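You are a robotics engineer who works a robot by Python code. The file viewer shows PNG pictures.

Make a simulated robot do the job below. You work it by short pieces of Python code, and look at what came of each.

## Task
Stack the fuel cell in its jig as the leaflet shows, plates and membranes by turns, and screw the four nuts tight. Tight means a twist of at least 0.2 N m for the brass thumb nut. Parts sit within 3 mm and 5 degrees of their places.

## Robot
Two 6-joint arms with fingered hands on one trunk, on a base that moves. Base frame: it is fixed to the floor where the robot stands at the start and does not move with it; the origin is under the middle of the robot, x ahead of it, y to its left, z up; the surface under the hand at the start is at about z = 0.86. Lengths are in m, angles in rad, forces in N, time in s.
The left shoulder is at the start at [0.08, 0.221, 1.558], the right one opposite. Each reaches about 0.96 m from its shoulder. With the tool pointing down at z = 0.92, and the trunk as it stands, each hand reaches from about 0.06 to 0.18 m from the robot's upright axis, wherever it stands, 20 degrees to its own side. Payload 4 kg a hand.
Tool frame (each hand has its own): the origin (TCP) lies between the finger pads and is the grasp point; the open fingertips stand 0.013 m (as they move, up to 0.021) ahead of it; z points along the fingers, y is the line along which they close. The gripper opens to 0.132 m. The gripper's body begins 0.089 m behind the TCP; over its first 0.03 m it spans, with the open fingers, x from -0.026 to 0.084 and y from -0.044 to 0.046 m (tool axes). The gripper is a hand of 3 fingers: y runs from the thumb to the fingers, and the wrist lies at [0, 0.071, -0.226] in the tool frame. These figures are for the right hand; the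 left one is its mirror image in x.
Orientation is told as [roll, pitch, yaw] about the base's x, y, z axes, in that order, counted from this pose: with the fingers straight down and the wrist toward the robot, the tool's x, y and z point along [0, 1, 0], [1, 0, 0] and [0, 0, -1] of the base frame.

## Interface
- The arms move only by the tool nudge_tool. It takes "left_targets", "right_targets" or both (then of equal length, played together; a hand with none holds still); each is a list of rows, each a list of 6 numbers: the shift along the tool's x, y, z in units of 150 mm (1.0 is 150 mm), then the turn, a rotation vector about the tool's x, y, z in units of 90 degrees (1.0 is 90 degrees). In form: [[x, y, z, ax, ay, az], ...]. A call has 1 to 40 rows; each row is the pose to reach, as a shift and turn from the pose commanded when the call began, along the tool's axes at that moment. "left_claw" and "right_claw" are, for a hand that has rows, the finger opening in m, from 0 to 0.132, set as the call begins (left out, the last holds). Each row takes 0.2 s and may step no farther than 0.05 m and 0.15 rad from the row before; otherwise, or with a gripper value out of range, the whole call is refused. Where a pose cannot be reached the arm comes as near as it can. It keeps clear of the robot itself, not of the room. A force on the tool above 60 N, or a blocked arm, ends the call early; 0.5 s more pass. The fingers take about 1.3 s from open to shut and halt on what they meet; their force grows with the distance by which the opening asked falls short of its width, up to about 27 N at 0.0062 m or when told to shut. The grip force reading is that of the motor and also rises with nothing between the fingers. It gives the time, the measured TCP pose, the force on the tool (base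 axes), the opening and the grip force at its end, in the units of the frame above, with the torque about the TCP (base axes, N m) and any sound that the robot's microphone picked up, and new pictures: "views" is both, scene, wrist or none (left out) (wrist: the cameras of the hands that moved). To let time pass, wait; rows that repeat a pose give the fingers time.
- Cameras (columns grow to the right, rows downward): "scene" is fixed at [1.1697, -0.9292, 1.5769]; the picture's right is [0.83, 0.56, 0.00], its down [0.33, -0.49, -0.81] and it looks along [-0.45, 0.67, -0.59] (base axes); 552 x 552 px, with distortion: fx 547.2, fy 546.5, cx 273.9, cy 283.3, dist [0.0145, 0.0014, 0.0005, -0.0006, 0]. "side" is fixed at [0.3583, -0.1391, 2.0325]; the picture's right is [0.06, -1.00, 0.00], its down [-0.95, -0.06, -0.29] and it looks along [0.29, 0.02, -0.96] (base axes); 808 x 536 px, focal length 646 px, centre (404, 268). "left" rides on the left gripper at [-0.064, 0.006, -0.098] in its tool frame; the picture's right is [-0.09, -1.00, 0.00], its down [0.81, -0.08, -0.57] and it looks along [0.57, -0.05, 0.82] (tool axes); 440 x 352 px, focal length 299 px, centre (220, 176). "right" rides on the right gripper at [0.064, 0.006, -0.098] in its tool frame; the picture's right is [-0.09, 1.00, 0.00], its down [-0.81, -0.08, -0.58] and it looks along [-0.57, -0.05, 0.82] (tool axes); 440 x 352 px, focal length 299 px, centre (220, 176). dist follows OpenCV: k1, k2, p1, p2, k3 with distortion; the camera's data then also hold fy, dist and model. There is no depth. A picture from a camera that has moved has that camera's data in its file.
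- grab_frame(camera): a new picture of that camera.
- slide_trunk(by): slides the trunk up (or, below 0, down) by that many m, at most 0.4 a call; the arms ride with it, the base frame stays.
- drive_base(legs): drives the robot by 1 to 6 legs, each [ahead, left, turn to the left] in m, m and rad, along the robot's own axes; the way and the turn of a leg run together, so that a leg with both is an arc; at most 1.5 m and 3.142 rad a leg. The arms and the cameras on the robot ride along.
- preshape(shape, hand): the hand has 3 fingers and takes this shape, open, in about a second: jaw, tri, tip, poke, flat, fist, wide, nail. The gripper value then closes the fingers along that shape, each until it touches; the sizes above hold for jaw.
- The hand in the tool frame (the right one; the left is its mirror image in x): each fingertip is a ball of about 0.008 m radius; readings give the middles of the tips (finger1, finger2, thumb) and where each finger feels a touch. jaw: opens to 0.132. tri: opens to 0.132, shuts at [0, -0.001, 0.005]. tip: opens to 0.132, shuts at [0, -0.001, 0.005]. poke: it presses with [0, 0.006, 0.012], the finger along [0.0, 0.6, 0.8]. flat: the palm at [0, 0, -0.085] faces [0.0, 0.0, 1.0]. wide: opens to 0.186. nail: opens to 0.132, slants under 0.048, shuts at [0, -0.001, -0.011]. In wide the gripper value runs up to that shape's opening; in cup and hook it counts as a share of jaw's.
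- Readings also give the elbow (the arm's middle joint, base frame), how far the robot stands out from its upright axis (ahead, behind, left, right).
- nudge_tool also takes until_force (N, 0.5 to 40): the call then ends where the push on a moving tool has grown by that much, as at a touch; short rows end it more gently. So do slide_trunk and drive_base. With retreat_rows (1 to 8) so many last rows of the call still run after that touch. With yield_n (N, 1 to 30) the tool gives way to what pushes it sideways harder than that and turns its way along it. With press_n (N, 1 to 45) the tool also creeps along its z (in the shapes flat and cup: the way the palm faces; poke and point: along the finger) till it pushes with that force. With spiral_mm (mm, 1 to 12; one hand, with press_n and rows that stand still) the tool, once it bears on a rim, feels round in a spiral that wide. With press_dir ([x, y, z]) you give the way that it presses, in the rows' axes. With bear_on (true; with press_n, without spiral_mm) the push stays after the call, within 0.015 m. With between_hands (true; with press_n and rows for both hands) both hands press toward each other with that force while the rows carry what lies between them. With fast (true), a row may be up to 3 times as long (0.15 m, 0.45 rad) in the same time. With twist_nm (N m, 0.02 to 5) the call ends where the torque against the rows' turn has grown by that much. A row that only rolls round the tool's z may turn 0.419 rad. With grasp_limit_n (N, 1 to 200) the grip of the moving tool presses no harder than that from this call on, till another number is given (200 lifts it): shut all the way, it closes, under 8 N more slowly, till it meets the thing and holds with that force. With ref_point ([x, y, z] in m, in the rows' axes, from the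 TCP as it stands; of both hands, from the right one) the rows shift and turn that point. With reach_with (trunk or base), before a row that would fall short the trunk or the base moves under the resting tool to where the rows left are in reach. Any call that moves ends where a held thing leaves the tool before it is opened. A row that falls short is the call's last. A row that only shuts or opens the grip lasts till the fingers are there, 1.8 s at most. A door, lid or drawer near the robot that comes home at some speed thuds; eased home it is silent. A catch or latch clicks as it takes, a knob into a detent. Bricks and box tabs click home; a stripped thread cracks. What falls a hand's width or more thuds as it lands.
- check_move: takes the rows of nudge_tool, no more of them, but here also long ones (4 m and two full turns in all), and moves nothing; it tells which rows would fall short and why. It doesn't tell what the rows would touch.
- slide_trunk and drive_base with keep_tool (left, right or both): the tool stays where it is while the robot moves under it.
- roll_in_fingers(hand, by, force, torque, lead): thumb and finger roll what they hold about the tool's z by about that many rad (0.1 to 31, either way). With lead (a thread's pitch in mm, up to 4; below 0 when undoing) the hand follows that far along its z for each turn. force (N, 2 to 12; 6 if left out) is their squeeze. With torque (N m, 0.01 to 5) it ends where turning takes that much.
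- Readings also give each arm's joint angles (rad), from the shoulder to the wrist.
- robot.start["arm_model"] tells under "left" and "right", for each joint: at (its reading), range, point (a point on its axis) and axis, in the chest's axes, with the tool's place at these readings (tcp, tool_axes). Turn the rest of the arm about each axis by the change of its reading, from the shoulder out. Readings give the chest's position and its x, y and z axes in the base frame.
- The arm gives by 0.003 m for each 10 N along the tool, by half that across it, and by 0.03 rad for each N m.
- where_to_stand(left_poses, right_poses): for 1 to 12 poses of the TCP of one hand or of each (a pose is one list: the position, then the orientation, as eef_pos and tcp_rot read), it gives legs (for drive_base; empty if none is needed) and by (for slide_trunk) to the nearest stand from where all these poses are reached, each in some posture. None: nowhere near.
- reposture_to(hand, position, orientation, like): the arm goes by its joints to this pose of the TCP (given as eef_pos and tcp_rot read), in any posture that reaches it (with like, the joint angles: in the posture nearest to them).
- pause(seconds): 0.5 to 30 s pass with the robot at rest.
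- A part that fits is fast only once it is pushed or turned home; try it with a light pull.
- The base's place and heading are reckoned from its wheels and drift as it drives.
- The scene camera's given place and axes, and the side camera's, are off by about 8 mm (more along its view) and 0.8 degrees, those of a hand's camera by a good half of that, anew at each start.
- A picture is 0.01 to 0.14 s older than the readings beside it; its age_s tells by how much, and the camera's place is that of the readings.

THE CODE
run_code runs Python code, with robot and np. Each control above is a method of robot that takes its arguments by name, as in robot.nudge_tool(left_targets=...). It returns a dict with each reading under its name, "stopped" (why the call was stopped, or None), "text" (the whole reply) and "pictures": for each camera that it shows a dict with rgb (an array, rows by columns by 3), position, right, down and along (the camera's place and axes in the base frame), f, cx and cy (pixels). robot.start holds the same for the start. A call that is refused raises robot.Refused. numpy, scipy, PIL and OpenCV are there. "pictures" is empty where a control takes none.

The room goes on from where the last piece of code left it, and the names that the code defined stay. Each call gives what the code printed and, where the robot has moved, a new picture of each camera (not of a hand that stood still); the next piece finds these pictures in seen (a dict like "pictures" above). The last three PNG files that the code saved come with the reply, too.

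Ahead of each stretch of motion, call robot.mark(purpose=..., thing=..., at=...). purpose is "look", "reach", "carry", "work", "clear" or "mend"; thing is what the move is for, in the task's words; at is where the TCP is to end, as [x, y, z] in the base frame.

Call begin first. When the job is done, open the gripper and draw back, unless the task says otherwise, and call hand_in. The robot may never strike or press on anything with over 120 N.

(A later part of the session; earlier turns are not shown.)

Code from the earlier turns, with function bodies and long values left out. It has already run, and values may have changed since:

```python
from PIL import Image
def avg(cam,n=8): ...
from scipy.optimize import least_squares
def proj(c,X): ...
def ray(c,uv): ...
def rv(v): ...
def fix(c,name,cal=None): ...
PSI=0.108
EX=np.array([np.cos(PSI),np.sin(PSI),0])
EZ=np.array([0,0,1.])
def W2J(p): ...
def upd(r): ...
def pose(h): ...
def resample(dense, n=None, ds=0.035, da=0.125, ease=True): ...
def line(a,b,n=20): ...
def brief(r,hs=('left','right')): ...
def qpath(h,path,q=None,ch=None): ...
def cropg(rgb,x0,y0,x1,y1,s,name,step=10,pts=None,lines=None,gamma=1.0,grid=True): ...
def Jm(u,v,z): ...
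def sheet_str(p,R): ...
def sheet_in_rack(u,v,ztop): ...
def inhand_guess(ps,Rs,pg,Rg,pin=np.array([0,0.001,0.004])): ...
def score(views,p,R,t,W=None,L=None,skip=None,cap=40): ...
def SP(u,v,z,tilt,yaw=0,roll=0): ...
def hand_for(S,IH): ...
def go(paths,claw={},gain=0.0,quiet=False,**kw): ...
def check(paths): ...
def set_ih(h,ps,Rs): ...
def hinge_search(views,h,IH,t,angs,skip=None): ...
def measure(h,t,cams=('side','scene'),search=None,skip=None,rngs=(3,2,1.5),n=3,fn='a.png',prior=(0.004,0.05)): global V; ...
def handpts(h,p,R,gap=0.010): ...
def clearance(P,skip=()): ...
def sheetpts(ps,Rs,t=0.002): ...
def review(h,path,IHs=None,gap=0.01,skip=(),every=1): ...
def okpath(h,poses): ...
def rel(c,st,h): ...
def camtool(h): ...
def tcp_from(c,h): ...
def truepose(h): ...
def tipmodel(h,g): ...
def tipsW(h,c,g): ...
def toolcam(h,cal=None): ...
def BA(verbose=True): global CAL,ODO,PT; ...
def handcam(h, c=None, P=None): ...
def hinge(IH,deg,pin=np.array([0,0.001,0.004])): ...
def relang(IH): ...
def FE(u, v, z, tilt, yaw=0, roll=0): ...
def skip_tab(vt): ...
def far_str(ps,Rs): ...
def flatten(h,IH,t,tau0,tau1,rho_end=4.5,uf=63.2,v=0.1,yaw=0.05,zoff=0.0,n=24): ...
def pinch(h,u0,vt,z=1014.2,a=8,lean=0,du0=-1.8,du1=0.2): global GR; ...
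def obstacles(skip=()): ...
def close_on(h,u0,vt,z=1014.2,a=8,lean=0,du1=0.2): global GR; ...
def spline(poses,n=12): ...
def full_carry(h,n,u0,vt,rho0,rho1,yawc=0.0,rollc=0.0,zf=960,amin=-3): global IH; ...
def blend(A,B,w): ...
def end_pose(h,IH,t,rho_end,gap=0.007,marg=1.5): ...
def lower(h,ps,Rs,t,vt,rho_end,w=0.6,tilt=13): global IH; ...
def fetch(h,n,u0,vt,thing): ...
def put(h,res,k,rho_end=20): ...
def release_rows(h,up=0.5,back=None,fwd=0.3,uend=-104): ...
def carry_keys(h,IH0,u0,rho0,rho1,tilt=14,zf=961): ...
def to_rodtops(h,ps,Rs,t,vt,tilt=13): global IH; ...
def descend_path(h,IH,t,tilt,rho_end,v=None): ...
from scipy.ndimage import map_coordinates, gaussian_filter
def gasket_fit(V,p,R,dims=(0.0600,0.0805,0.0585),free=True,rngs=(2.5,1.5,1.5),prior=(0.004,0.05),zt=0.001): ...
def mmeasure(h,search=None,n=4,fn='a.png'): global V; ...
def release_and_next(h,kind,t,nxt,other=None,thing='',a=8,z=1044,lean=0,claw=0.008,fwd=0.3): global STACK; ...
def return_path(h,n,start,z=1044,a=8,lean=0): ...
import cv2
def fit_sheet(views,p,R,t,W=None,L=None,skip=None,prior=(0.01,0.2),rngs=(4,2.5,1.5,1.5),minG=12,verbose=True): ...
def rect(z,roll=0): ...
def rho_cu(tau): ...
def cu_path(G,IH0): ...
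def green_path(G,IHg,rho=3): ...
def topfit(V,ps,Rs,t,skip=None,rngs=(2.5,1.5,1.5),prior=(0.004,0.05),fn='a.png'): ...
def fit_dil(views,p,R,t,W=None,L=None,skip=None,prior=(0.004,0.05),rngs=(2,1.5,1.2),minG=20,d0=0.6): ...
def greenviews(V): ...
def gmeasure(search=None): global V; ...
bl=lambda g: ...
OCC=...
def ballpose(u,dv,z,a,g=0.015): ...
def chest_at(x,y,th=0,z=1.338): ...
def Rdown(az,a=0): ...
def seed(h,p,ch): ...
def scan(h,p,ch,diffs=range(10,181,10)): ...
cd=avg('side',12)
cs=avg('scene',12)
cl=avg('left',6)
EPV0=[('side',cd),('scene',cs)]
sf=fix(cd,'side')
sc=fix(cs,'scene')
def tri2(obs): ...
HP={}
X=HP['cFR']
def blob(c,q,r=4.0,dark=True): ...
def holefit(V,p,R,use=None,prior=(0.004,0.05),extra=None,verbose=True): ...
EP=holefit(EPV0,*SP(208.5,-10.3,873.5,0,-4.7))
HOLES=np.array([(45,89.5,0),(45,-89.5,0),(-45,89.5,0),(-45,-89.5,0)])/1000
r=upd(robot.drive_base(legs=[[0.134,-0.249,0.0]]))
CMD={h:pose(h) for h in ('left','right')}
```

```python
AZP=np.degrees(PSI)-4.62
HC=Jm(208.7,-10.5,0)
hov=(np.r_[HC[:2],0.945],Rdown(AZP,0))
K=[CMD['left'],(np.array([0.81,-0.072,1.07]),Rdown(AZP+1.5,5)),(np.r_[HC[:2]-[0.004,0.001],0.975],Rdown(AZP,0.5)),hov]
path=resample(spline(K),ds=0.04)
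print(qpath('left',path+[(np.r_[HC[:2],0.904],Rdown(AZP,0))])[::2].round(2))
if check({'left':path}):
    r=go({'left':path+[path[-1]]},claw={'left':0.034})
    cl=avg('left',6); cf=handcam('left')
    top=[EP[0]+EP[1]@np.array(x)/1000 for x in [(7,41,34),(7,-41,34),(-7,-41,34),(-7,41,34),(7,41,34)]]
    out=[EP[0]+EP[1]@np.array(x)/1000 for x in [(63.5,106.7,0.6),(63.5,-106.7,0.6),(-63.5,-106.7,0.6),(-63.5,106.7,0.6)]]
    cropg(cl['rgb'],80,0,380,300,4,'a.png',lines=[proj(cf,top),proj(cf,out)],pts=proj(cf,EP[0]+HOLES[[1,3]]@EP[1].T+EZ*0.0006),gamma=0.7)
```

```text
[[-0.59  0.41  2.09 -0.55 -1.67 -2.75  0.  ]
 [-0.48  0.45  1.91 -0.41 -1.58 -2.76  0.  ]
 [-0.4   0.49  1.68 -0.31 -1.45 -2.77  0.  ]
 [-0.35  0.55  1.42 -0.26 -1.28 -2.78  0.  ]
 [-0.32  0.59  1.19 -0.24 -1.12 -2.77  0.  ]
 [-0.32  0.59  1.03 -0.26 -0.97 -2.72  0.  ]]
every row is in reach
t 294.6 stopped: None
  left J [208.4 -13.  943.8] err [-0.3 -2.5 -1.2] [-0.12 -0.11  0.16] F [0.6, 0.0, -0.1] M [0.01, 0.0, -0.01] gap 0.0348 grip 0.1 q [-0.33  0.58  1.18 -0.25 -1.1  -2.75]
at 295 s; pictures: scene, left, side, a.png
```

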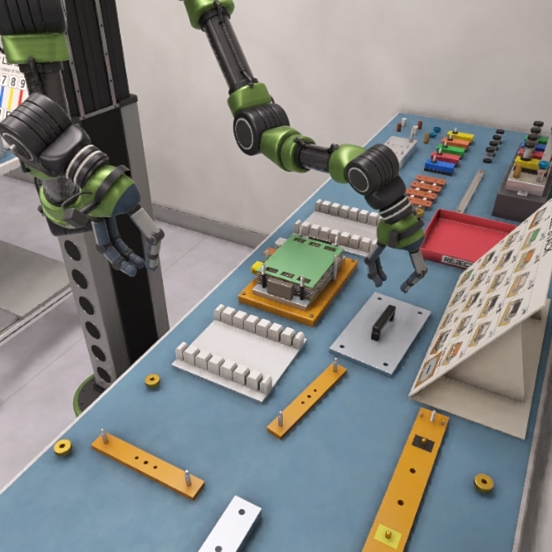

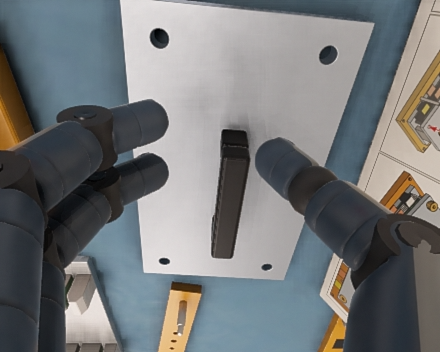

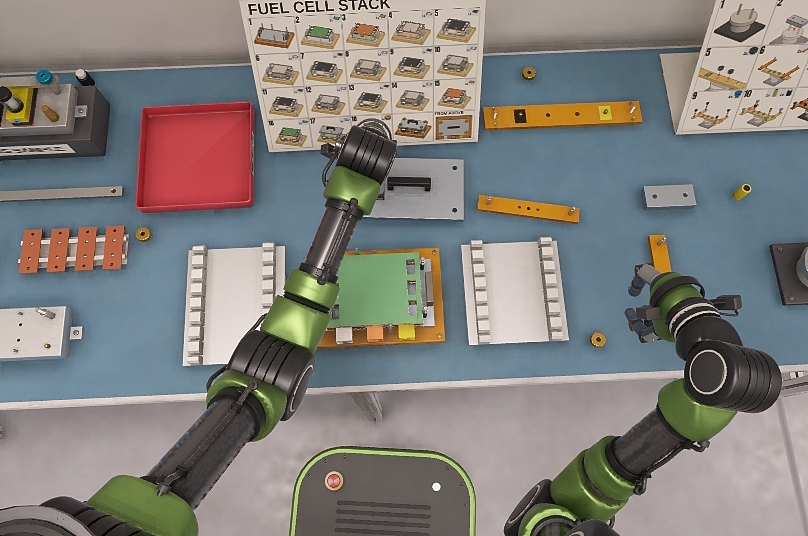

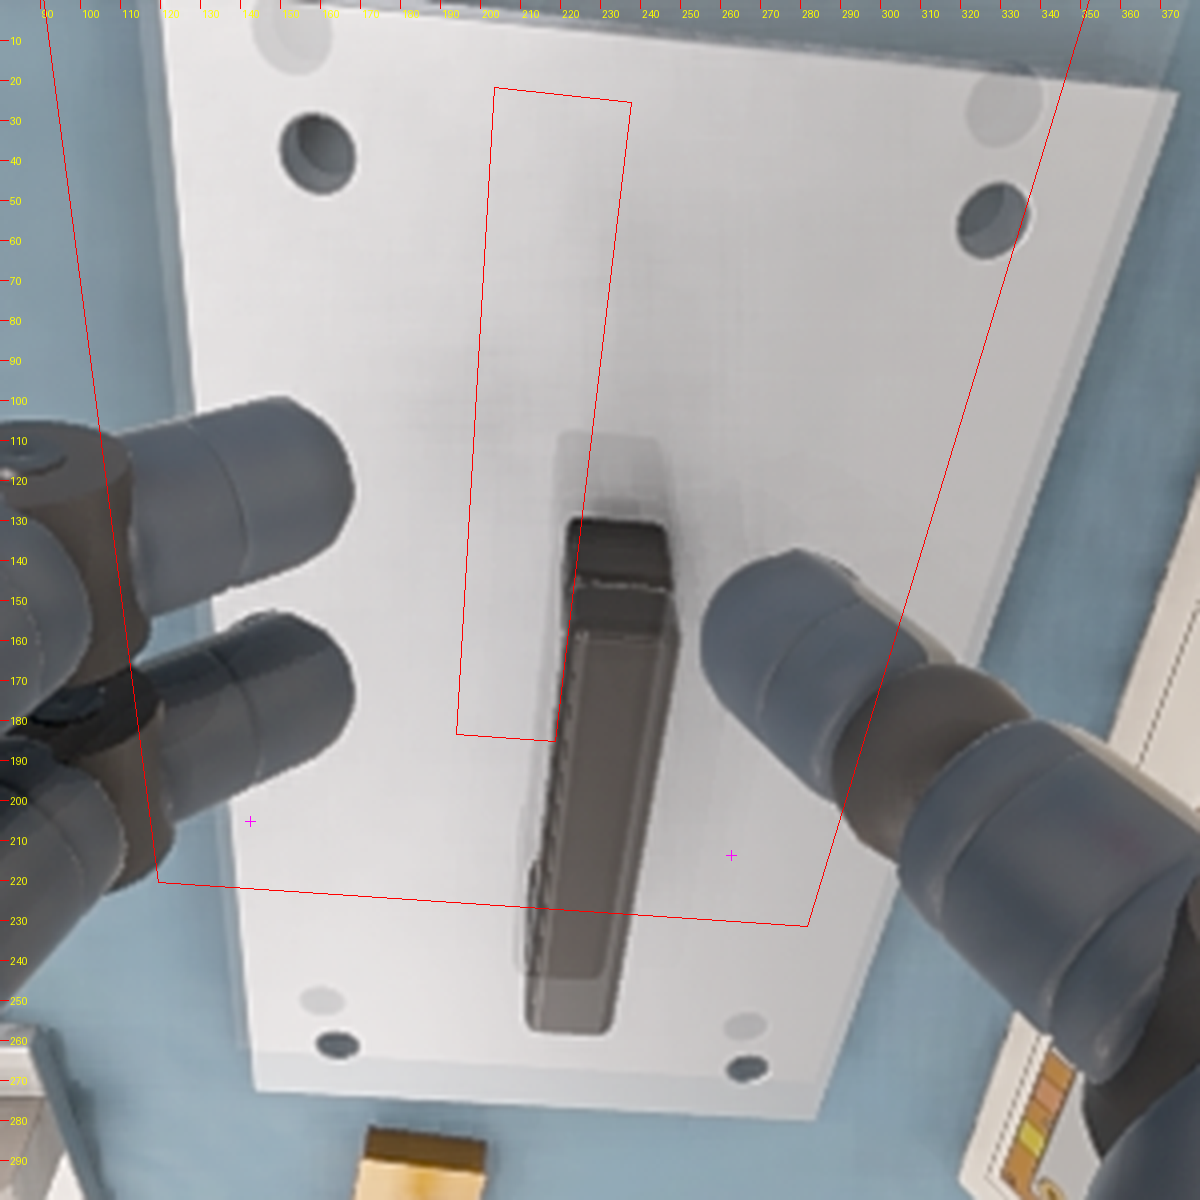

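```python
print(r['text'])
c1=avg('left',4); cd=avg('side',8); cs=avg('scene',8); c2=avg('left',4)
print('left camera change between takes',np.abs(c1['fl']-c2['fl']).mean(2).max().round(1),np.abs(c1['fl']-c2['fl']).mean().round(2))
cropg(cd['rgb'],340,140,490,238,8,'a.png',step=5)
cropg(cs['rgb'],320,280,442,385,9,'b.png',step=5)
d=np.abs(cd['fl']-EPV0[0][1]['fl']).mean(2); Image.fromarray(np.clip(d*4,0,255).astype(np.uint8)).save('c.png')
```

```text
clock: 294.6
left_eef_pos: [0.8694, -0.0613, 0.9438]
left_tcp_rot: [0.002, 0.002, -3.112]
left_ft_force: [0.6, 0.0, -0.1]
left_moment: [0.01, 0.0, -0.01]
left_finger_gap: 0.0348
left_grip_force: 0.1
left_shape: jaw
left_fingertips: [[-0.0121, 0.0251, 0.0048], [0.0119, 0.0252, 0.0051], [0.0001, -0.0262, 0.004]]
left_joint angles: [-0.326, 0.578, 0.0, 1.18, -0.248, -1.098, -2.752]
left_elbow: [0.4703, 0.0488, 1.1466]
right_eef_pos: [0.6134, -0.471, 1.1197]
right_tcp_rot: [0.006, 0.313, -2.899]
right_ft_force: [-0.2, -1.0, -0.3]
right_moment: [0.0, -0.03, -0.01]
right_finger_gap: 0.0152
right_grip_force: 0.1
right_shape: jaw
right_fingertips: [[0.0117, 0.017, 0.0051], [-0.0125, 0.0145, 0.0046], [-0.0005, -0.0163, 0.0042]]
right_joint angles: [0.677, 0.044, 0.0, 2.443, 0.74, -1.674, 2.63]
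right_elbow: [0.2877, -0.3542, 1.0671]
left joints allow a turn about the tool's z of: [0.175, -1.396]
trunk travel left (down, up): [-0.691, 0.149]
robot x, y, heading: [0.1656, -0.0971, 0.006]
stands out: [0.77, 0.29, 0.31, 0.473]
chest position: [0.1712, -0.101, 1.438]
chest axes: [[1.0, 0.0057, -0.0024], [-0.0057, 1.0, 0.0009], [0.0025, -0.0009, 1.0]]
left camera change between takes 11.5 5.4
at 295 s; pictures: a.png, b.png, c.png
```

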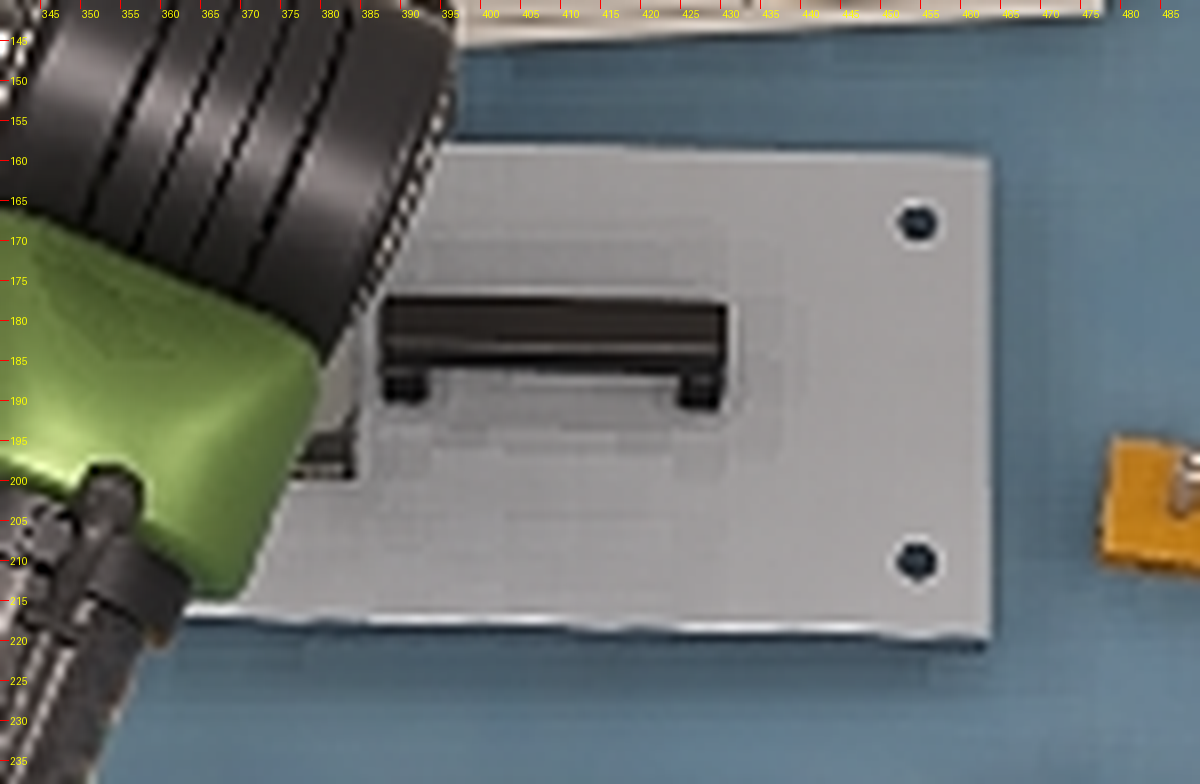

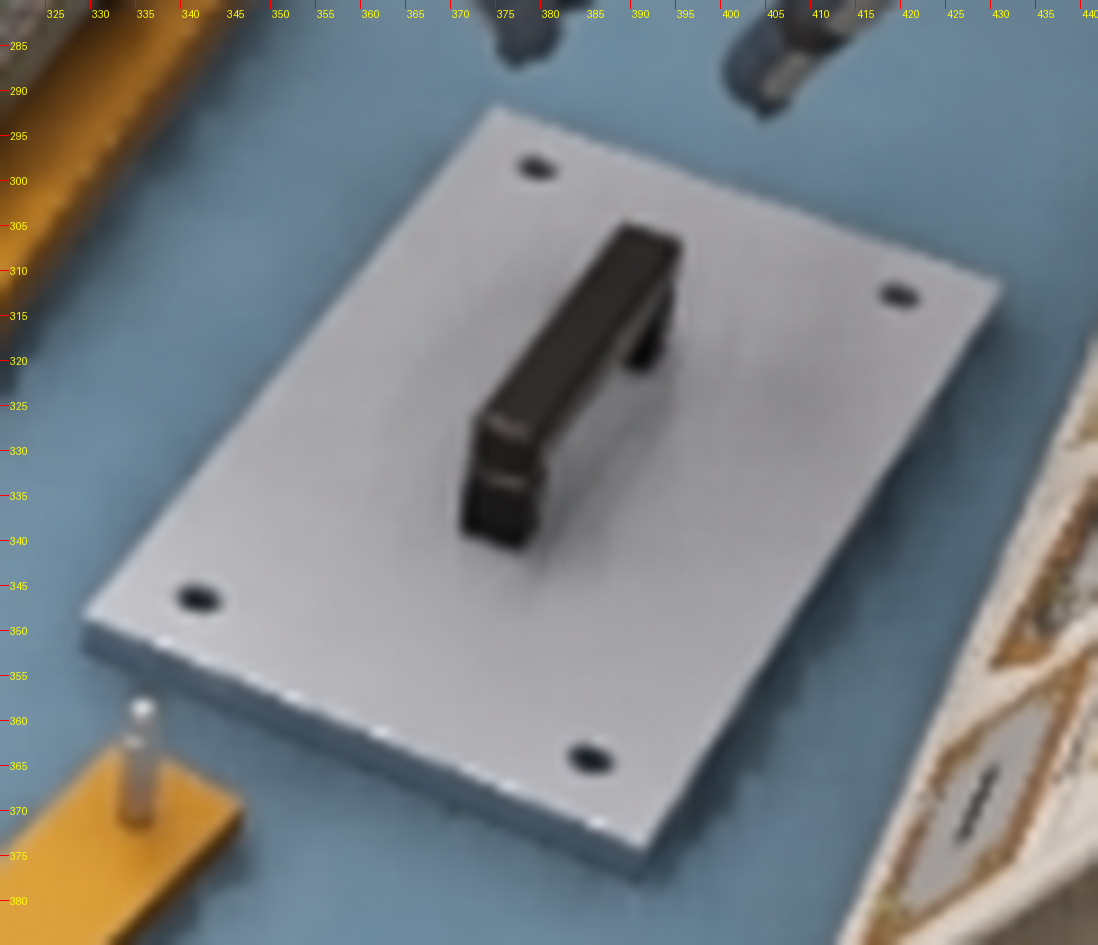

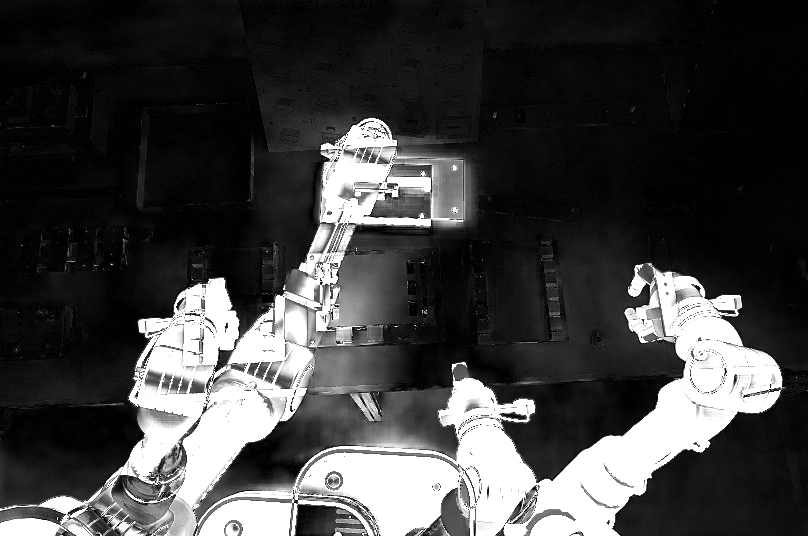

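```python
V=[('side',cd),('scene',cs)]
sf=fix(cd,'side'); sc=fix(cs,'scene')
FR_,_=tri2([(sf,(454.6,167.8)),(sc,(385.5,364.2))]); NR_,_=tri2([(sf,(454.5,210)),(sc,(342,346.5))]); print(W2J(FR_)*1000,W2J(NR_)*1000)
d=W2J(FR_)-W2J(NR_); yaw=np.degrees(np.arctan2(d[1],d[0])); m=(W2J(FR_)+W2J(NR_))/2*1000+89.5*np.array([-np.sin(np.radians(yaw)),np.cos(np.radians(yaw)),0])
use={('side',1),('side',3)}|{('scene',i) for i in range(4)}
EP=holefit(V,*SP(m[0],m[1],873,0,yaw),use=use,prior=(0.004,0.02)); print(sheet_str(*EP),EP[0])
def ring(c,q,r):
    # centre and size of a dark round hole in a close picture
    im=gaussian_filter(c['fl'].mean(2),0.5); q=np.array(q,float)
    for it in range(3):
        P=[]
        for th in np.linspace(0,2*np.pi,40,endpoint=False):
            d=np.array([np.cos(th),np.sin(th)]); ss=np.arange(0.3*r,1.7*r+1,0.1); pr=map_coordinates(im,[q[1]+ss*d[1]-0.5,q[0]+ss*d[0]-0.5],order=3)
            g=np.gradient(pr); g=g*(pr>pr.min()+0.3*(pr.max()-pr.min())); P.append(q+d*ss[np.argmax(g)])
        (cx,cy),(a,b),ang=cv2.fitEllipse(np.array(P,np.float32)); q=np.array([cx,cy])
    return q,(a,b)
cl=avg('left',6); cf=handcam('left')
H=[ring(cl,q,r_) for q,r_ in [((328,55),9.5),((266.5,267),4.5),((159.5,38),9.5),((164,261),4.5)]]; print(H)
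def pnp(cf,Q,p,R,idx=range(4),prior=(0.01,0.1)):
    f=lambda x: np.r_[np.concatenate([proj(cf,p+x[:3]+rv(x[3:])@R@HOLES[i])[0]-q for i,q in zip(idx,Q)])/0.2,x[:3]/prior[0],x[3:]/prior[1]]
    s=least_squares(f,np.zeros(6),x_scale=[.001]*3+[.01]*3); print('res',(f(s.x)[:-6]*0.2).round(2)); return p+s.x[:3],rv(s.x[3:])@R
EPh=pnp(cf,[h[0] for h in H],*EP); print('hand cam',sheet_str(*EPh))
dist=np.array([(EPh[0]+EPh[1]@X-cf['position'])@cf['along'] for X in HOLES]); print('hole dia',[max(h[1])*d_/299*1000 for h,d_ in zip(H,dist)])
```

```text
[ 255.6412 -165.7905  873.1093] [ 166.4226 -159.3944  873.1225]
[('side', 1, [0.02, -0.02], np.float64(4.4)), ('side', 3, [0.0, 0.1], np.float64(4.8)), ('scene', 0, [0.1, 0.08], np.float64(3.2)), ('scene', 1, [0.19, -0.02], np.float64(4.1)), ('scene', 2, [-0.08, -0.07], np.float64(3.2)), ('scene', 3, [-0.09, 0.0], np.float64(3.7))]
centre [217.5 -73.5 872.6] yaw -4.12 tilt 0.10 roll -0.07 [ 0.8849 -0.1205  0.8726]
[(array([328.2256,  55.2666]), (16.514476776123047, 20.531137466430664)), (array([266.7683, 267.1688]), (6.400095462799072, 10.500933647155762)), (array([159.4515,  38.4683]), (18.388986587524414, 21.229692459106445)), (array([164.4138, 261.3191]), (6.69933557510376, 11.048828125))]
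res [-0.01  0.02  0.13 -0.02  0.01  0.01 -0.12 -0.02]
hand cam centre [218.2 -74.1 873.2] yaw -4.43 tilt 0.30 roll 0.12
hole dia [np.float64(11.018593446154364), np.float64(9.259528445946994), np.float64(11.025919386973538), np.float64(9.551351333318964)]
at 295 s; pictures: none, as the robot has not moved
```

```python
AZP=np.degrees(PSI)-4.4
GP=(Jm(217.7,-74.1,904.7),Rdown(AZP,0))
K=[CMD['left'],(Jm(215.5,-50,936),Rdown(AZP,0)),(Jm(217.6,-71,917),Rdown(AZP,0)),GP]
path=resample(spline(K),n=7)
print(qpath('left',path)[-1].round(2))
if check({'left':path}):
    robot.mark(purpose="reach",thing="end plate's handle",at=list(map(float,GP[0])))
    r=go({'left':path+[GP]})
    cl=avg('left',4); cf=handcam('left')
    Q=[ring(cl,proj(cf,EPh[0]+EPh[1]@HOLES[i])[0],5.5)[0] for i in (1,3)]; print(Q,proj(cf,EPh[0]+HOLES[[1,3]]@EPh[1].T))
    top=[EPh[0]+EPh[1]@np.array(x)/1000 for x in [(7,41,33.5),(7,-41,33.5),(-7,-41,33.5),(-7,41,33.5),(7,41,33.5)]]
    cropg(cl['rgb'],80,0,380,320,3.5,'a.png',lines=[proj(cf,top)],pts=proj(cf,EPh[0]+HOLES[[1,3]]@EPh[1].T),gamma=0.7)
```

```text
[-0.41  0.74  0.78 -0.35 -0.9  -2.58  0.  ]
every row is in reach
t 296.7 stopped: None
  left J [218.8 -75.8 905.5] err [ 1.1 -1.7  0.8] [-0.12 -0.11 -0.06] F [-0.7, -0.1, -0.6] M [0.0, 0.0, -0.03] gap 0.0348 grip 0.2 q [-0.41  0.72  0.81 -0.35 -0.91 -2.58]
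[array([269.6084, 255.7606]), array([130.9744, 247.3591])] [[270.853  255.7078]
 [130.4891 247.0147]]
at 297 s; pictures: scene, left, side, a.png
```

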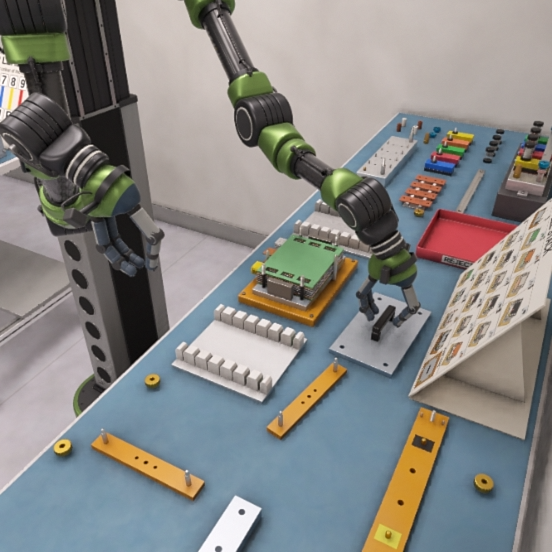

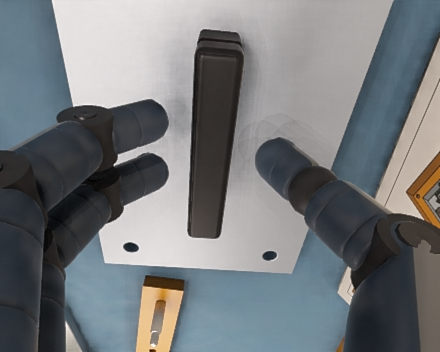

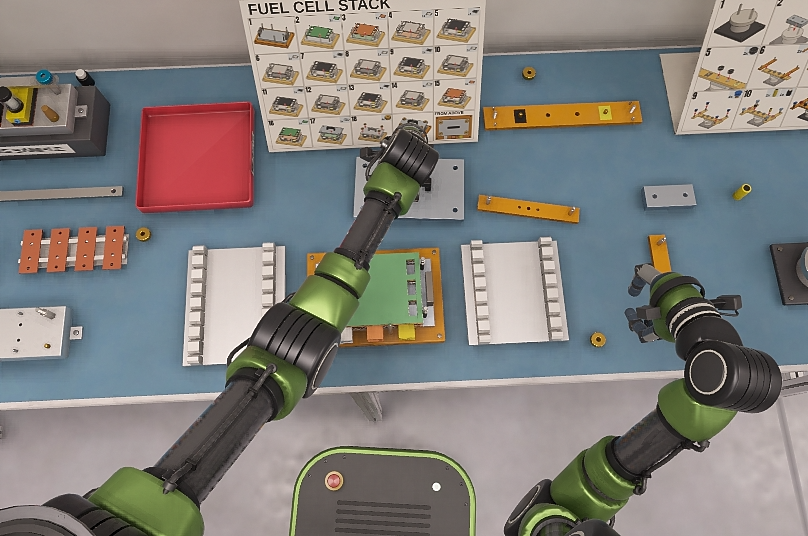

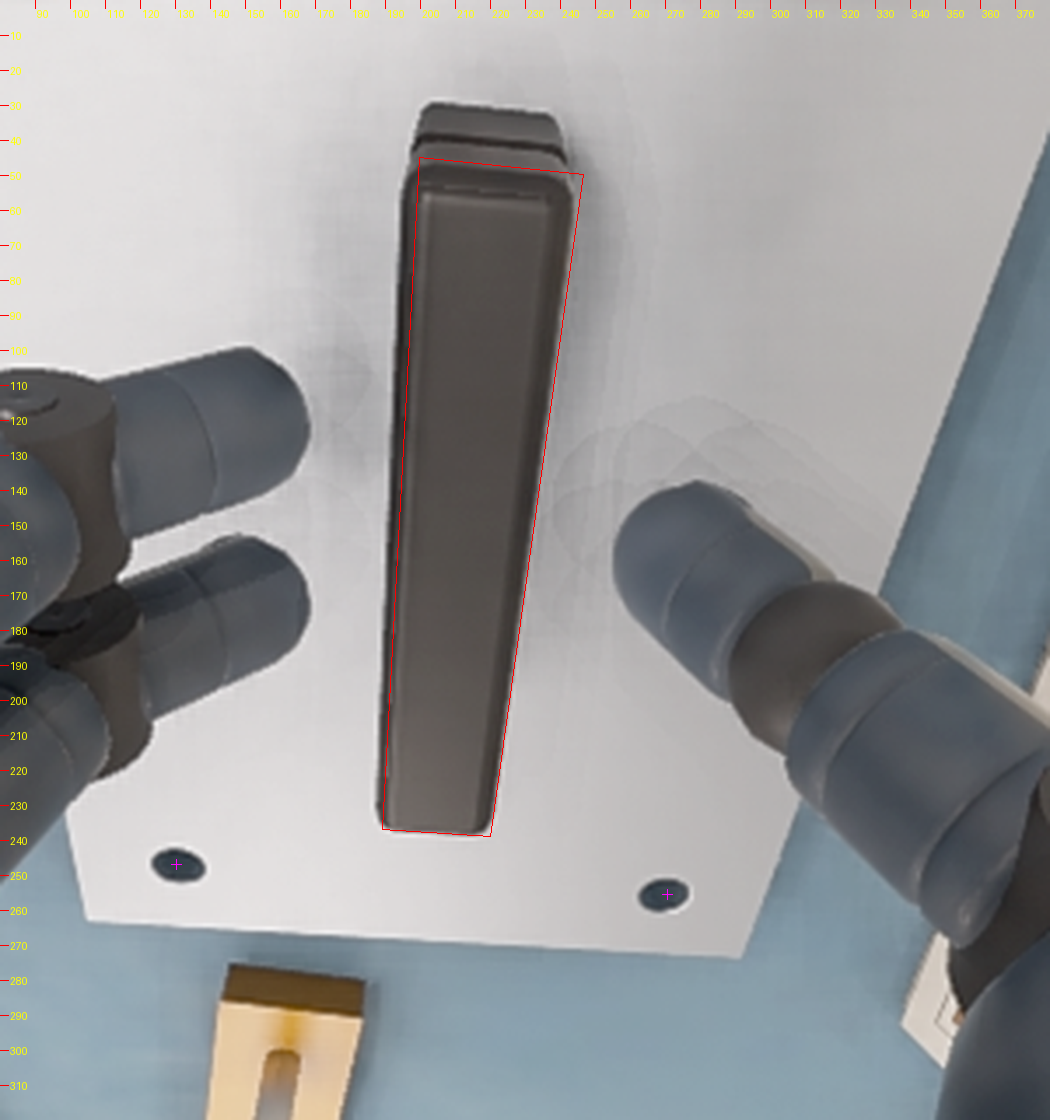

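```python
GP2=(GP[0]-EZ*0.001-EX*0.0003,GP[1])
r=go({'left':[GP2]*4},claw={'left':0.0}); GR=CMD['left']
IH=set_ih('left',*SP(217.9,-74.1,872.4,0,-4.4))
ok=len(r.get('left_touch',[]))==3 and r['left_grip_force']>22
if ok:
    K=[GR,(GR[0]+EZ*0.008,GR[1]),hand_for(SP(213,-70,915,0,-4.2),IH),hand_for(SP(160,-50,976,0,-3),IH),hand_for(SP(60,-17,984,0,-1),IH),hand_for(SP(0,0,974,0,0),IH)]
    D=spline(K); path=[D[4],D[12]]+resample(D[12:],ds=0.028)[1:]
    for p,R in path: print((W2J(p+R@IH[0])*1000).round(0),end=' ')
    print(qpath('left',path)[-1].round(2))
    if check({'left':path}):
        robot.mark(purpose="carry",thing="end plate",at=list(map(float,Jm(0,0,972))))
        r=go({'left':path+[path[-1]]*2})
```

```text
t 298.7 stopped: None
  left J [218.6 -76.4 902.3] err [ 1.2 -2.3 -1.4] [-0.11  0.01 -0.06] F [1.4, 0.3, -1.8] M [-0.05, 0.06, -0.01] gap 0.015 grip 26.5 q [-0.41  0.72  0.82 -0.35 -0.91 -2.58]
  | left_touch: [[-0.012, 0.0075, 0.0054], [0.0113, 0.0085, 0.0049], [0.0006, -0.0079, 0.0034]]
[218. -74. 875.] [218. -74. 880.] [214. -71. 908.] [206. -67. 932.] [191. -61. 953.] [173. -55. 970.] [150. -46. 978.] [126. -38. 981.] [101. -30. 983.] [ 76. -22. 984.] [ 51. -14. 984.] [ 27.  -7. 981.] [  8.  -2. 976.] [  0.  -0. 974.] [-0.52  0.14  2.01 -0.39 -1.56 -2.63  0.  ]
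every row is in reach
t 302.6 stopped: None
  left J [  -0.8   -0.5 1004.4] err [-0.3 -0.4 -0.9] [-0.23  0.11 -0.16] F [0.5, -0.1, -10.3] M [0.0, -0.02, -0.02] gap 0.0138 grip 27.1 q [-0.53  0.14  2.02 -0.39 -1.56 -2.62]
  | left_touch: [[-0.0124, 0.0083, 0.0052], [0.0116, 0.0076, 0.0054], [0.0008, -0.0082, 0.003]]
at 303 s; pictures: scene, left, side
```

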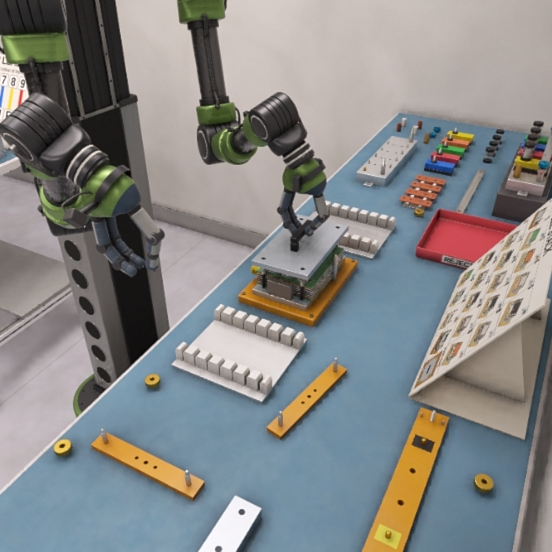

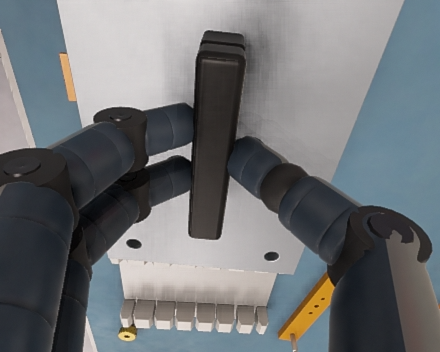

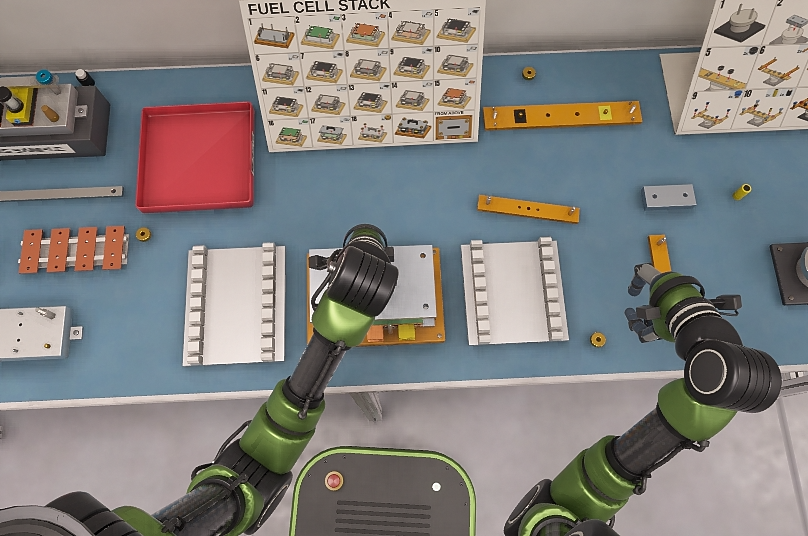

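```python
def epmeasure(show=True):
    global V
    V=[(c,avg(c,6)) for c in ('side','scene')]; p,R=CMD['left']; g=(p+R@IH[0],R@IH[1]); print('expected',sheet_str(*g))
    use={('side',1),('side',3),('scene',0),('scene',1),('scene',3)}
    a,b=holefit(V,*g,use=use,prior=(0.004,0.03)); print('holes   ',sheet_str(a,b))
    global OCC
    OCC={'side':np.array([(300,252),(345,252),(345,220),(392,220),(402,280),(380,322),(370,350),(300,350)],np.float32),'scene':np.array([(272,170),(332,170),(333,222),(305,252),(285,252),(272,225)],np.float32)}
    a2,b2=fit_sheet(V,a,b,0.0002,W=0.2134,L=0.127,rngs=(1.5,1.2),prior=(0.003,0.02)); print('top face',sheet_str(a2,b2)); OCC={}
    ims=[]
    for (name,c),box in zip(V,[(300,235,450,335),(245,200,360,300)]):
        cf=fix(c,name); o=[a+b@np.array(x)/1000 for x in [(63.5,106.7,0),(63.5,-106.7,0),(-63.5,-106.7,0),(-63.5,106.7,0),(63.5,106.7,0)]]
        ims.append(np.array(cropg(c['rgb'],*box,6,None,lines=[proj(cf,o)],pts=proj(cf,a+HOLES@b.T))))
    Image.fromarray(np.hstack(ims)).save('a.png'); return (a,b),(a2,b2)
E1,E2=epmeasure()
cr=avg('right',8); cropg(cr['rgb'],140,170,290,330,7,'b.png',gamma=0.9)
```

```text
expected centre [  0.  -0. 974.] yaw -0.00 tilt 0.00 roll 0.00
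[('side', 1, [-0.01, -0.17], np.float64(5.5)), ('side', 3, [0.03, 0.42], np.float64(4.7)), ('scene', 0, [0.03, 0.0], np.float64(2.8)), ('scene', 1, [0.18, 0.06], np.float64(3.2)), ('scene', 3, [-0.14, -0.06], np.float64(3.0))]
holes    centre [ -0.1   0.8 971.7] yaw 0.18 tilt -1.81 roll 1.19
   side [(0, 17, 0.03), (1, 21, -0.13), (3, 40, 0.05)]
   scene [(0, 21, -0.08), (1, 40, -0.0), (2, 4, 0.15), (3, 40, -0.04)]
top face centre [ -0.    0.6 971.3] yaw -0.00 tilt -1.65 roll 1.36
at 303 s; pictures: a.png, b.png
```

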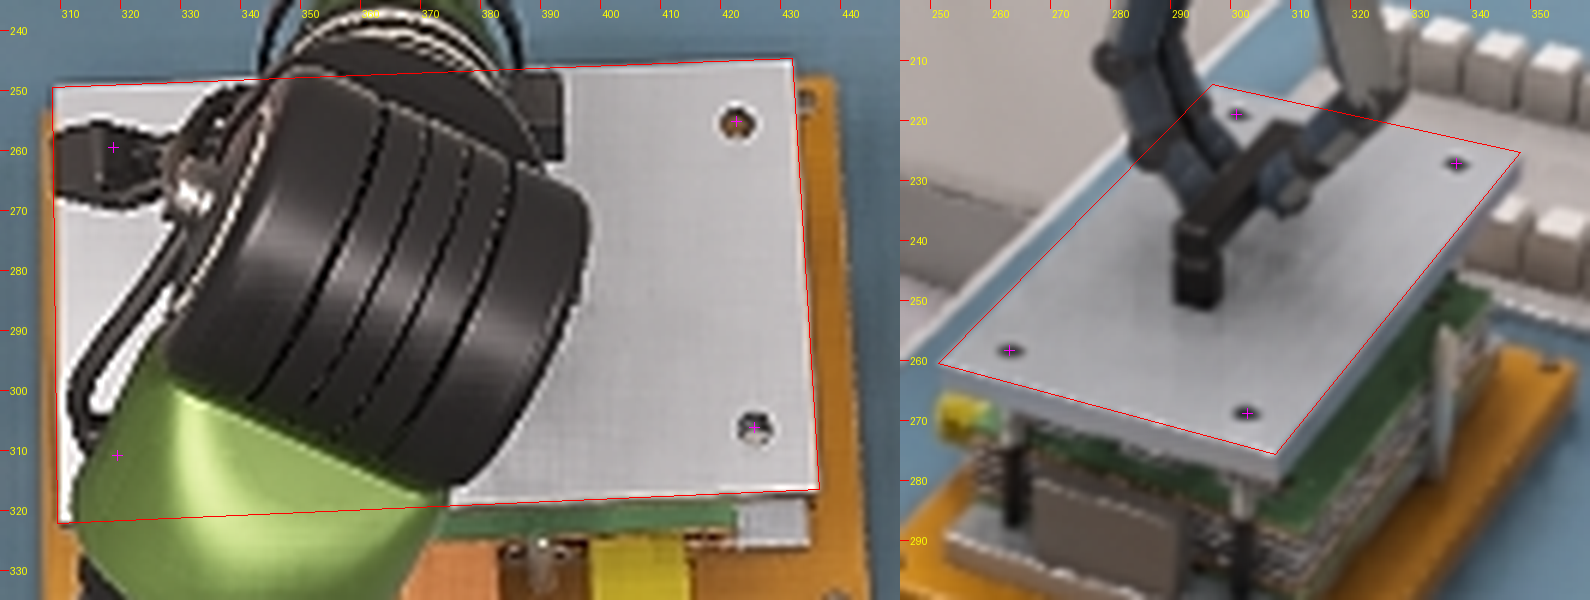

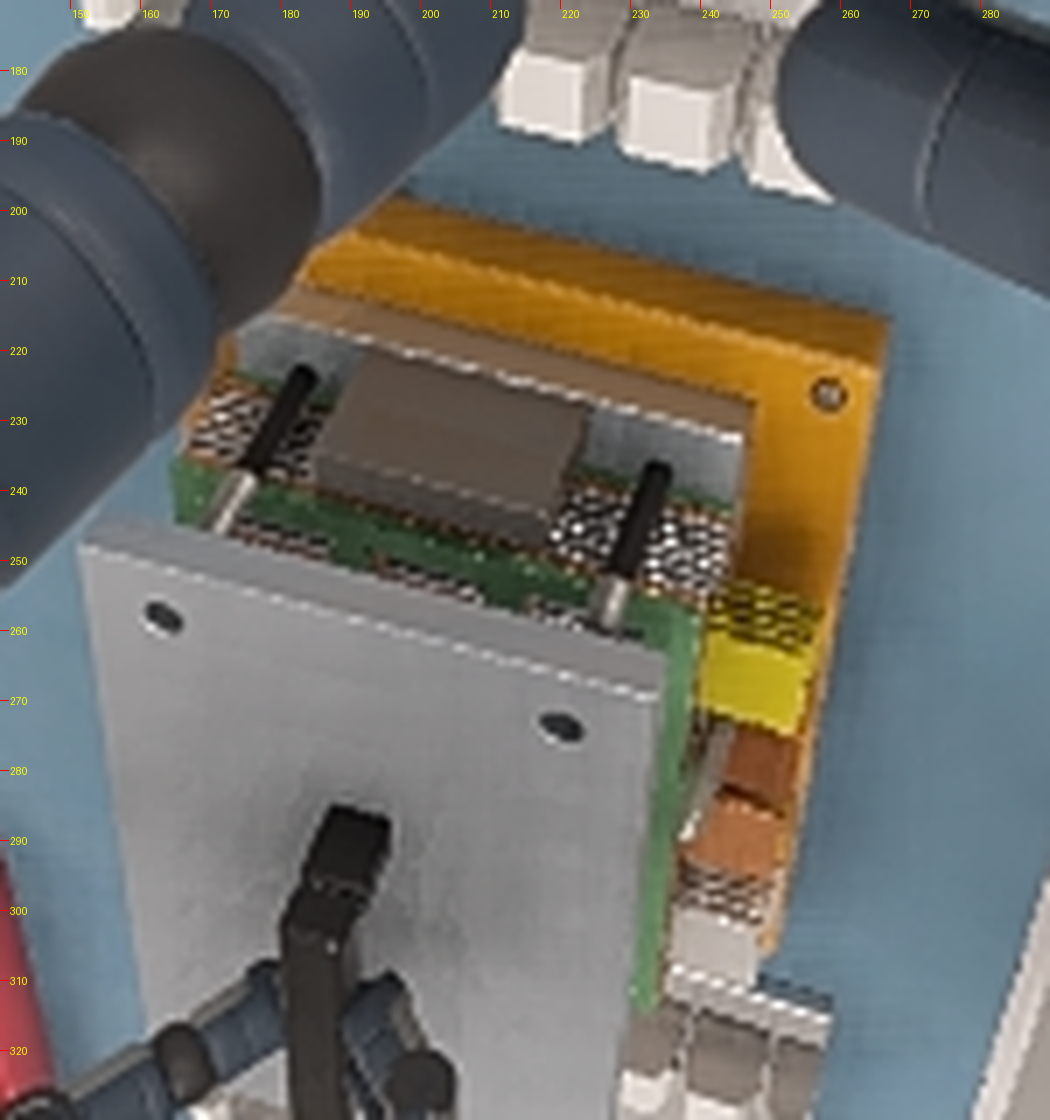

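```python
IH=set_ih('left',*SP(0,0.7,971.5,-1.75,0.1,1.27))
tg=hand_for(SP(0,0,965.5,0.6,0,-0.1),IH)
r=go({'left':resample(line(CMD['left'],tg),n=3,ease=False)+[tg]})
E1,E2=epmeasure()
```

```text
t 303.7 stopped: None
  left J [ -1.4  -1.1 999.2] err [-2.3 -1.2 -0.1] [-0.23  0.   -0.01] F [0.4, -0.4, -9.6] M [0.04, 0.05, 0.03] gap 0.0134 grip 27.5 q [-0.51  0.14  2.   -0.34 -1.57 -2.62]
  | left_touch: [[-0.0126, 0.008, 0.005], [0.0117, 0.0081, 0.0049], [-0.0003, -0.0084, 0.0038]]
expected centre [  0.    0.  965.5] yaw -0.00 tilt 0.60 roll -0.10
[('side', 1, [0.04, -0.28], np.float64(4.8)), ('side', 3, [-0.07, 0.2], np.float64(4.5)), ('scene', 0, [-0.03, 0.0], np.float64(3.0)), ('scene', 1, [0.17, 0.08], np.float64(3.6)), ('scene', 3, [-0.18, -0.05], np.float64(3.2))]
holes    centre [  0.1  -0.8 967.3] yaw 0.21 tilt 0.54 roll -0.16
   side [(0, 18, -0.08), (1, 17, -0.24), (3, 40, 0.04)]
   scene [(0, 21, -0.06), (1, 40, -0.01), (2, 1, 1.67), (3, 39, -0.05)]
top face centre [  0.1  -0.6 966.6] yaw -0.08 tilt 0.20 roll 0.00
at 304 s; pictures: scene, left, side, a.png
```

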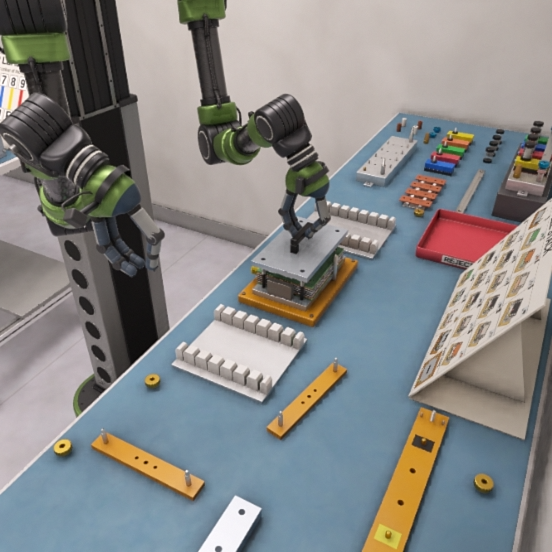

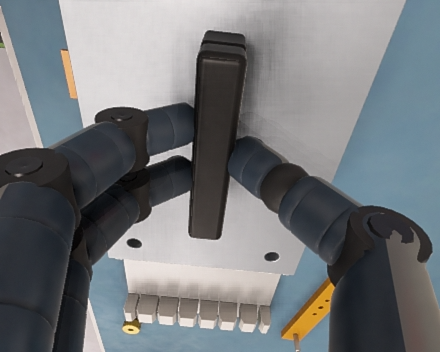

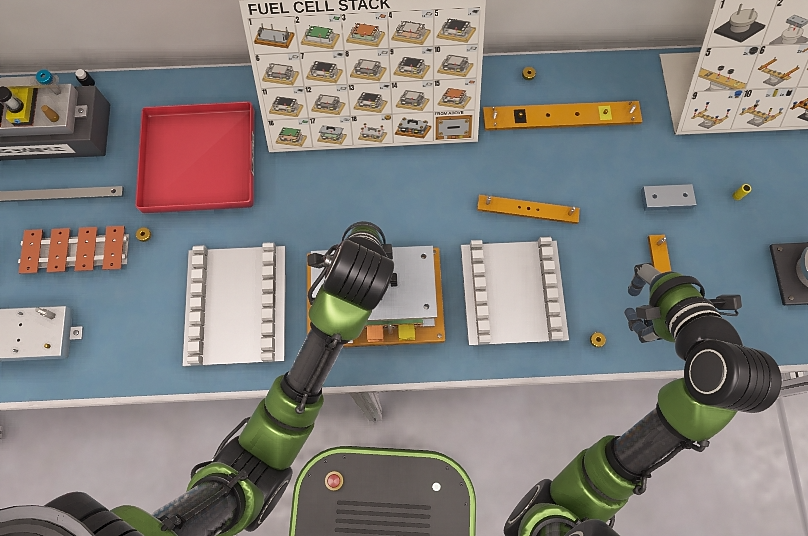

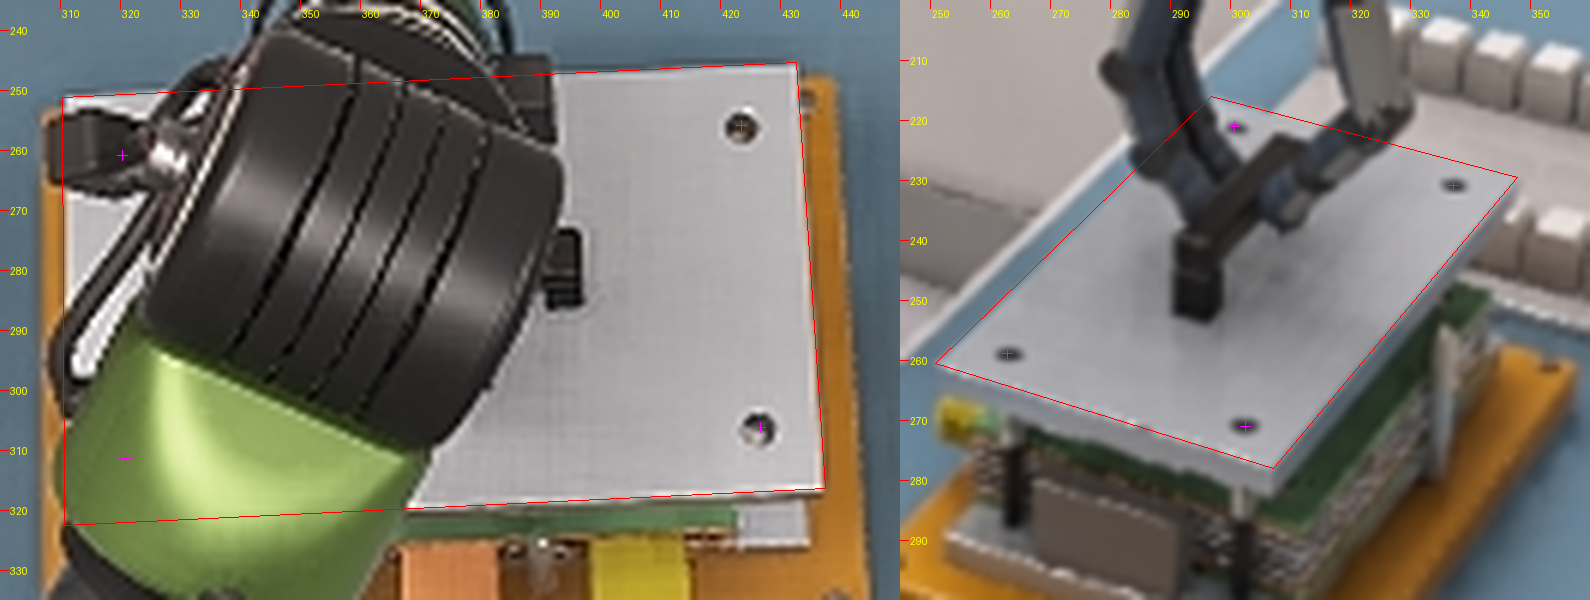

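```python
IH=set_ih('left',*SP(0.1,-0.55,967,0.35,0.05,-0.08))
path=[hand_for(SP(0,0,z,0.1,0,0),IH) for z in (965.5,963,960,956,952,948,944.5,942,940,938.5,937)]
r=go({'left':path},until_force=7)
print(W2J(CMD['left'][0]+CMD['left'][1]@IH[0])*1000)
E1,E2=epmeasure()
```

```text
t 306.5 stopped: stopped in row 11 (left hand): the force on the tool changed by as much as was asked; the commanded pose now lies on the row's line, as far along as the tool got
  left J [  1.   -0.7 972.8] err [ 0.4 -1.3  3.5] [-0.31  0.25  0.04] F [-0.4, -1.0, -5.8] M [0.03, -0.01, 0.0] gap 0.0134 grip 27.1 q [-0.51  0.12  1.96 -0.34 -1.5  -2.6 ]
  | left_touch: [[-0.0115, 0.0076, 0.0051], [0.0119, 0.0079, 0.0052], [-0.0001, -0.0079, 0.0026]]
  | stopped in row 11 (left hand): the force on the tool changed by as much as was asked; the commanded pose now lies on the row's line, as far along as the tool got
[  0.249   -1.4287 940.5027]
expected centre [  0.2  -1.4 940.5] yaw 0.04 tilt 0.35 roll -0.31
[('side', 1, [-0.03, -0.46], np.float64(3.4)), ('side', 3, [-0.69, -0.14], np.float64(3.4)), ('scene', 0, [-0.07, 0.01], np.float64(4.7)), ('scene', 1, [-1.12, 0.06], np.float64(3.6)), ('scene', 3, [-1.3, 0.02], np.float64(3.0))]
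holes    centre [  1.6   0.7 946.6] yaw -0.74 tilt -0.67 roll 1.71
   side [(0, 18, -0.14), (1, 11, -0.3), (3, 40, 0.02)]
   scene [(0, 22, -0.1), (1, 40, -0.04), (2, 6, -1.4), (3, 39, -0.03)]
top face centre [  1.   -0.6 942. ] yaw -0.18 tilt 0.18 roll 0.41
at 306 s; pictures: scene, left, side, a.png
```

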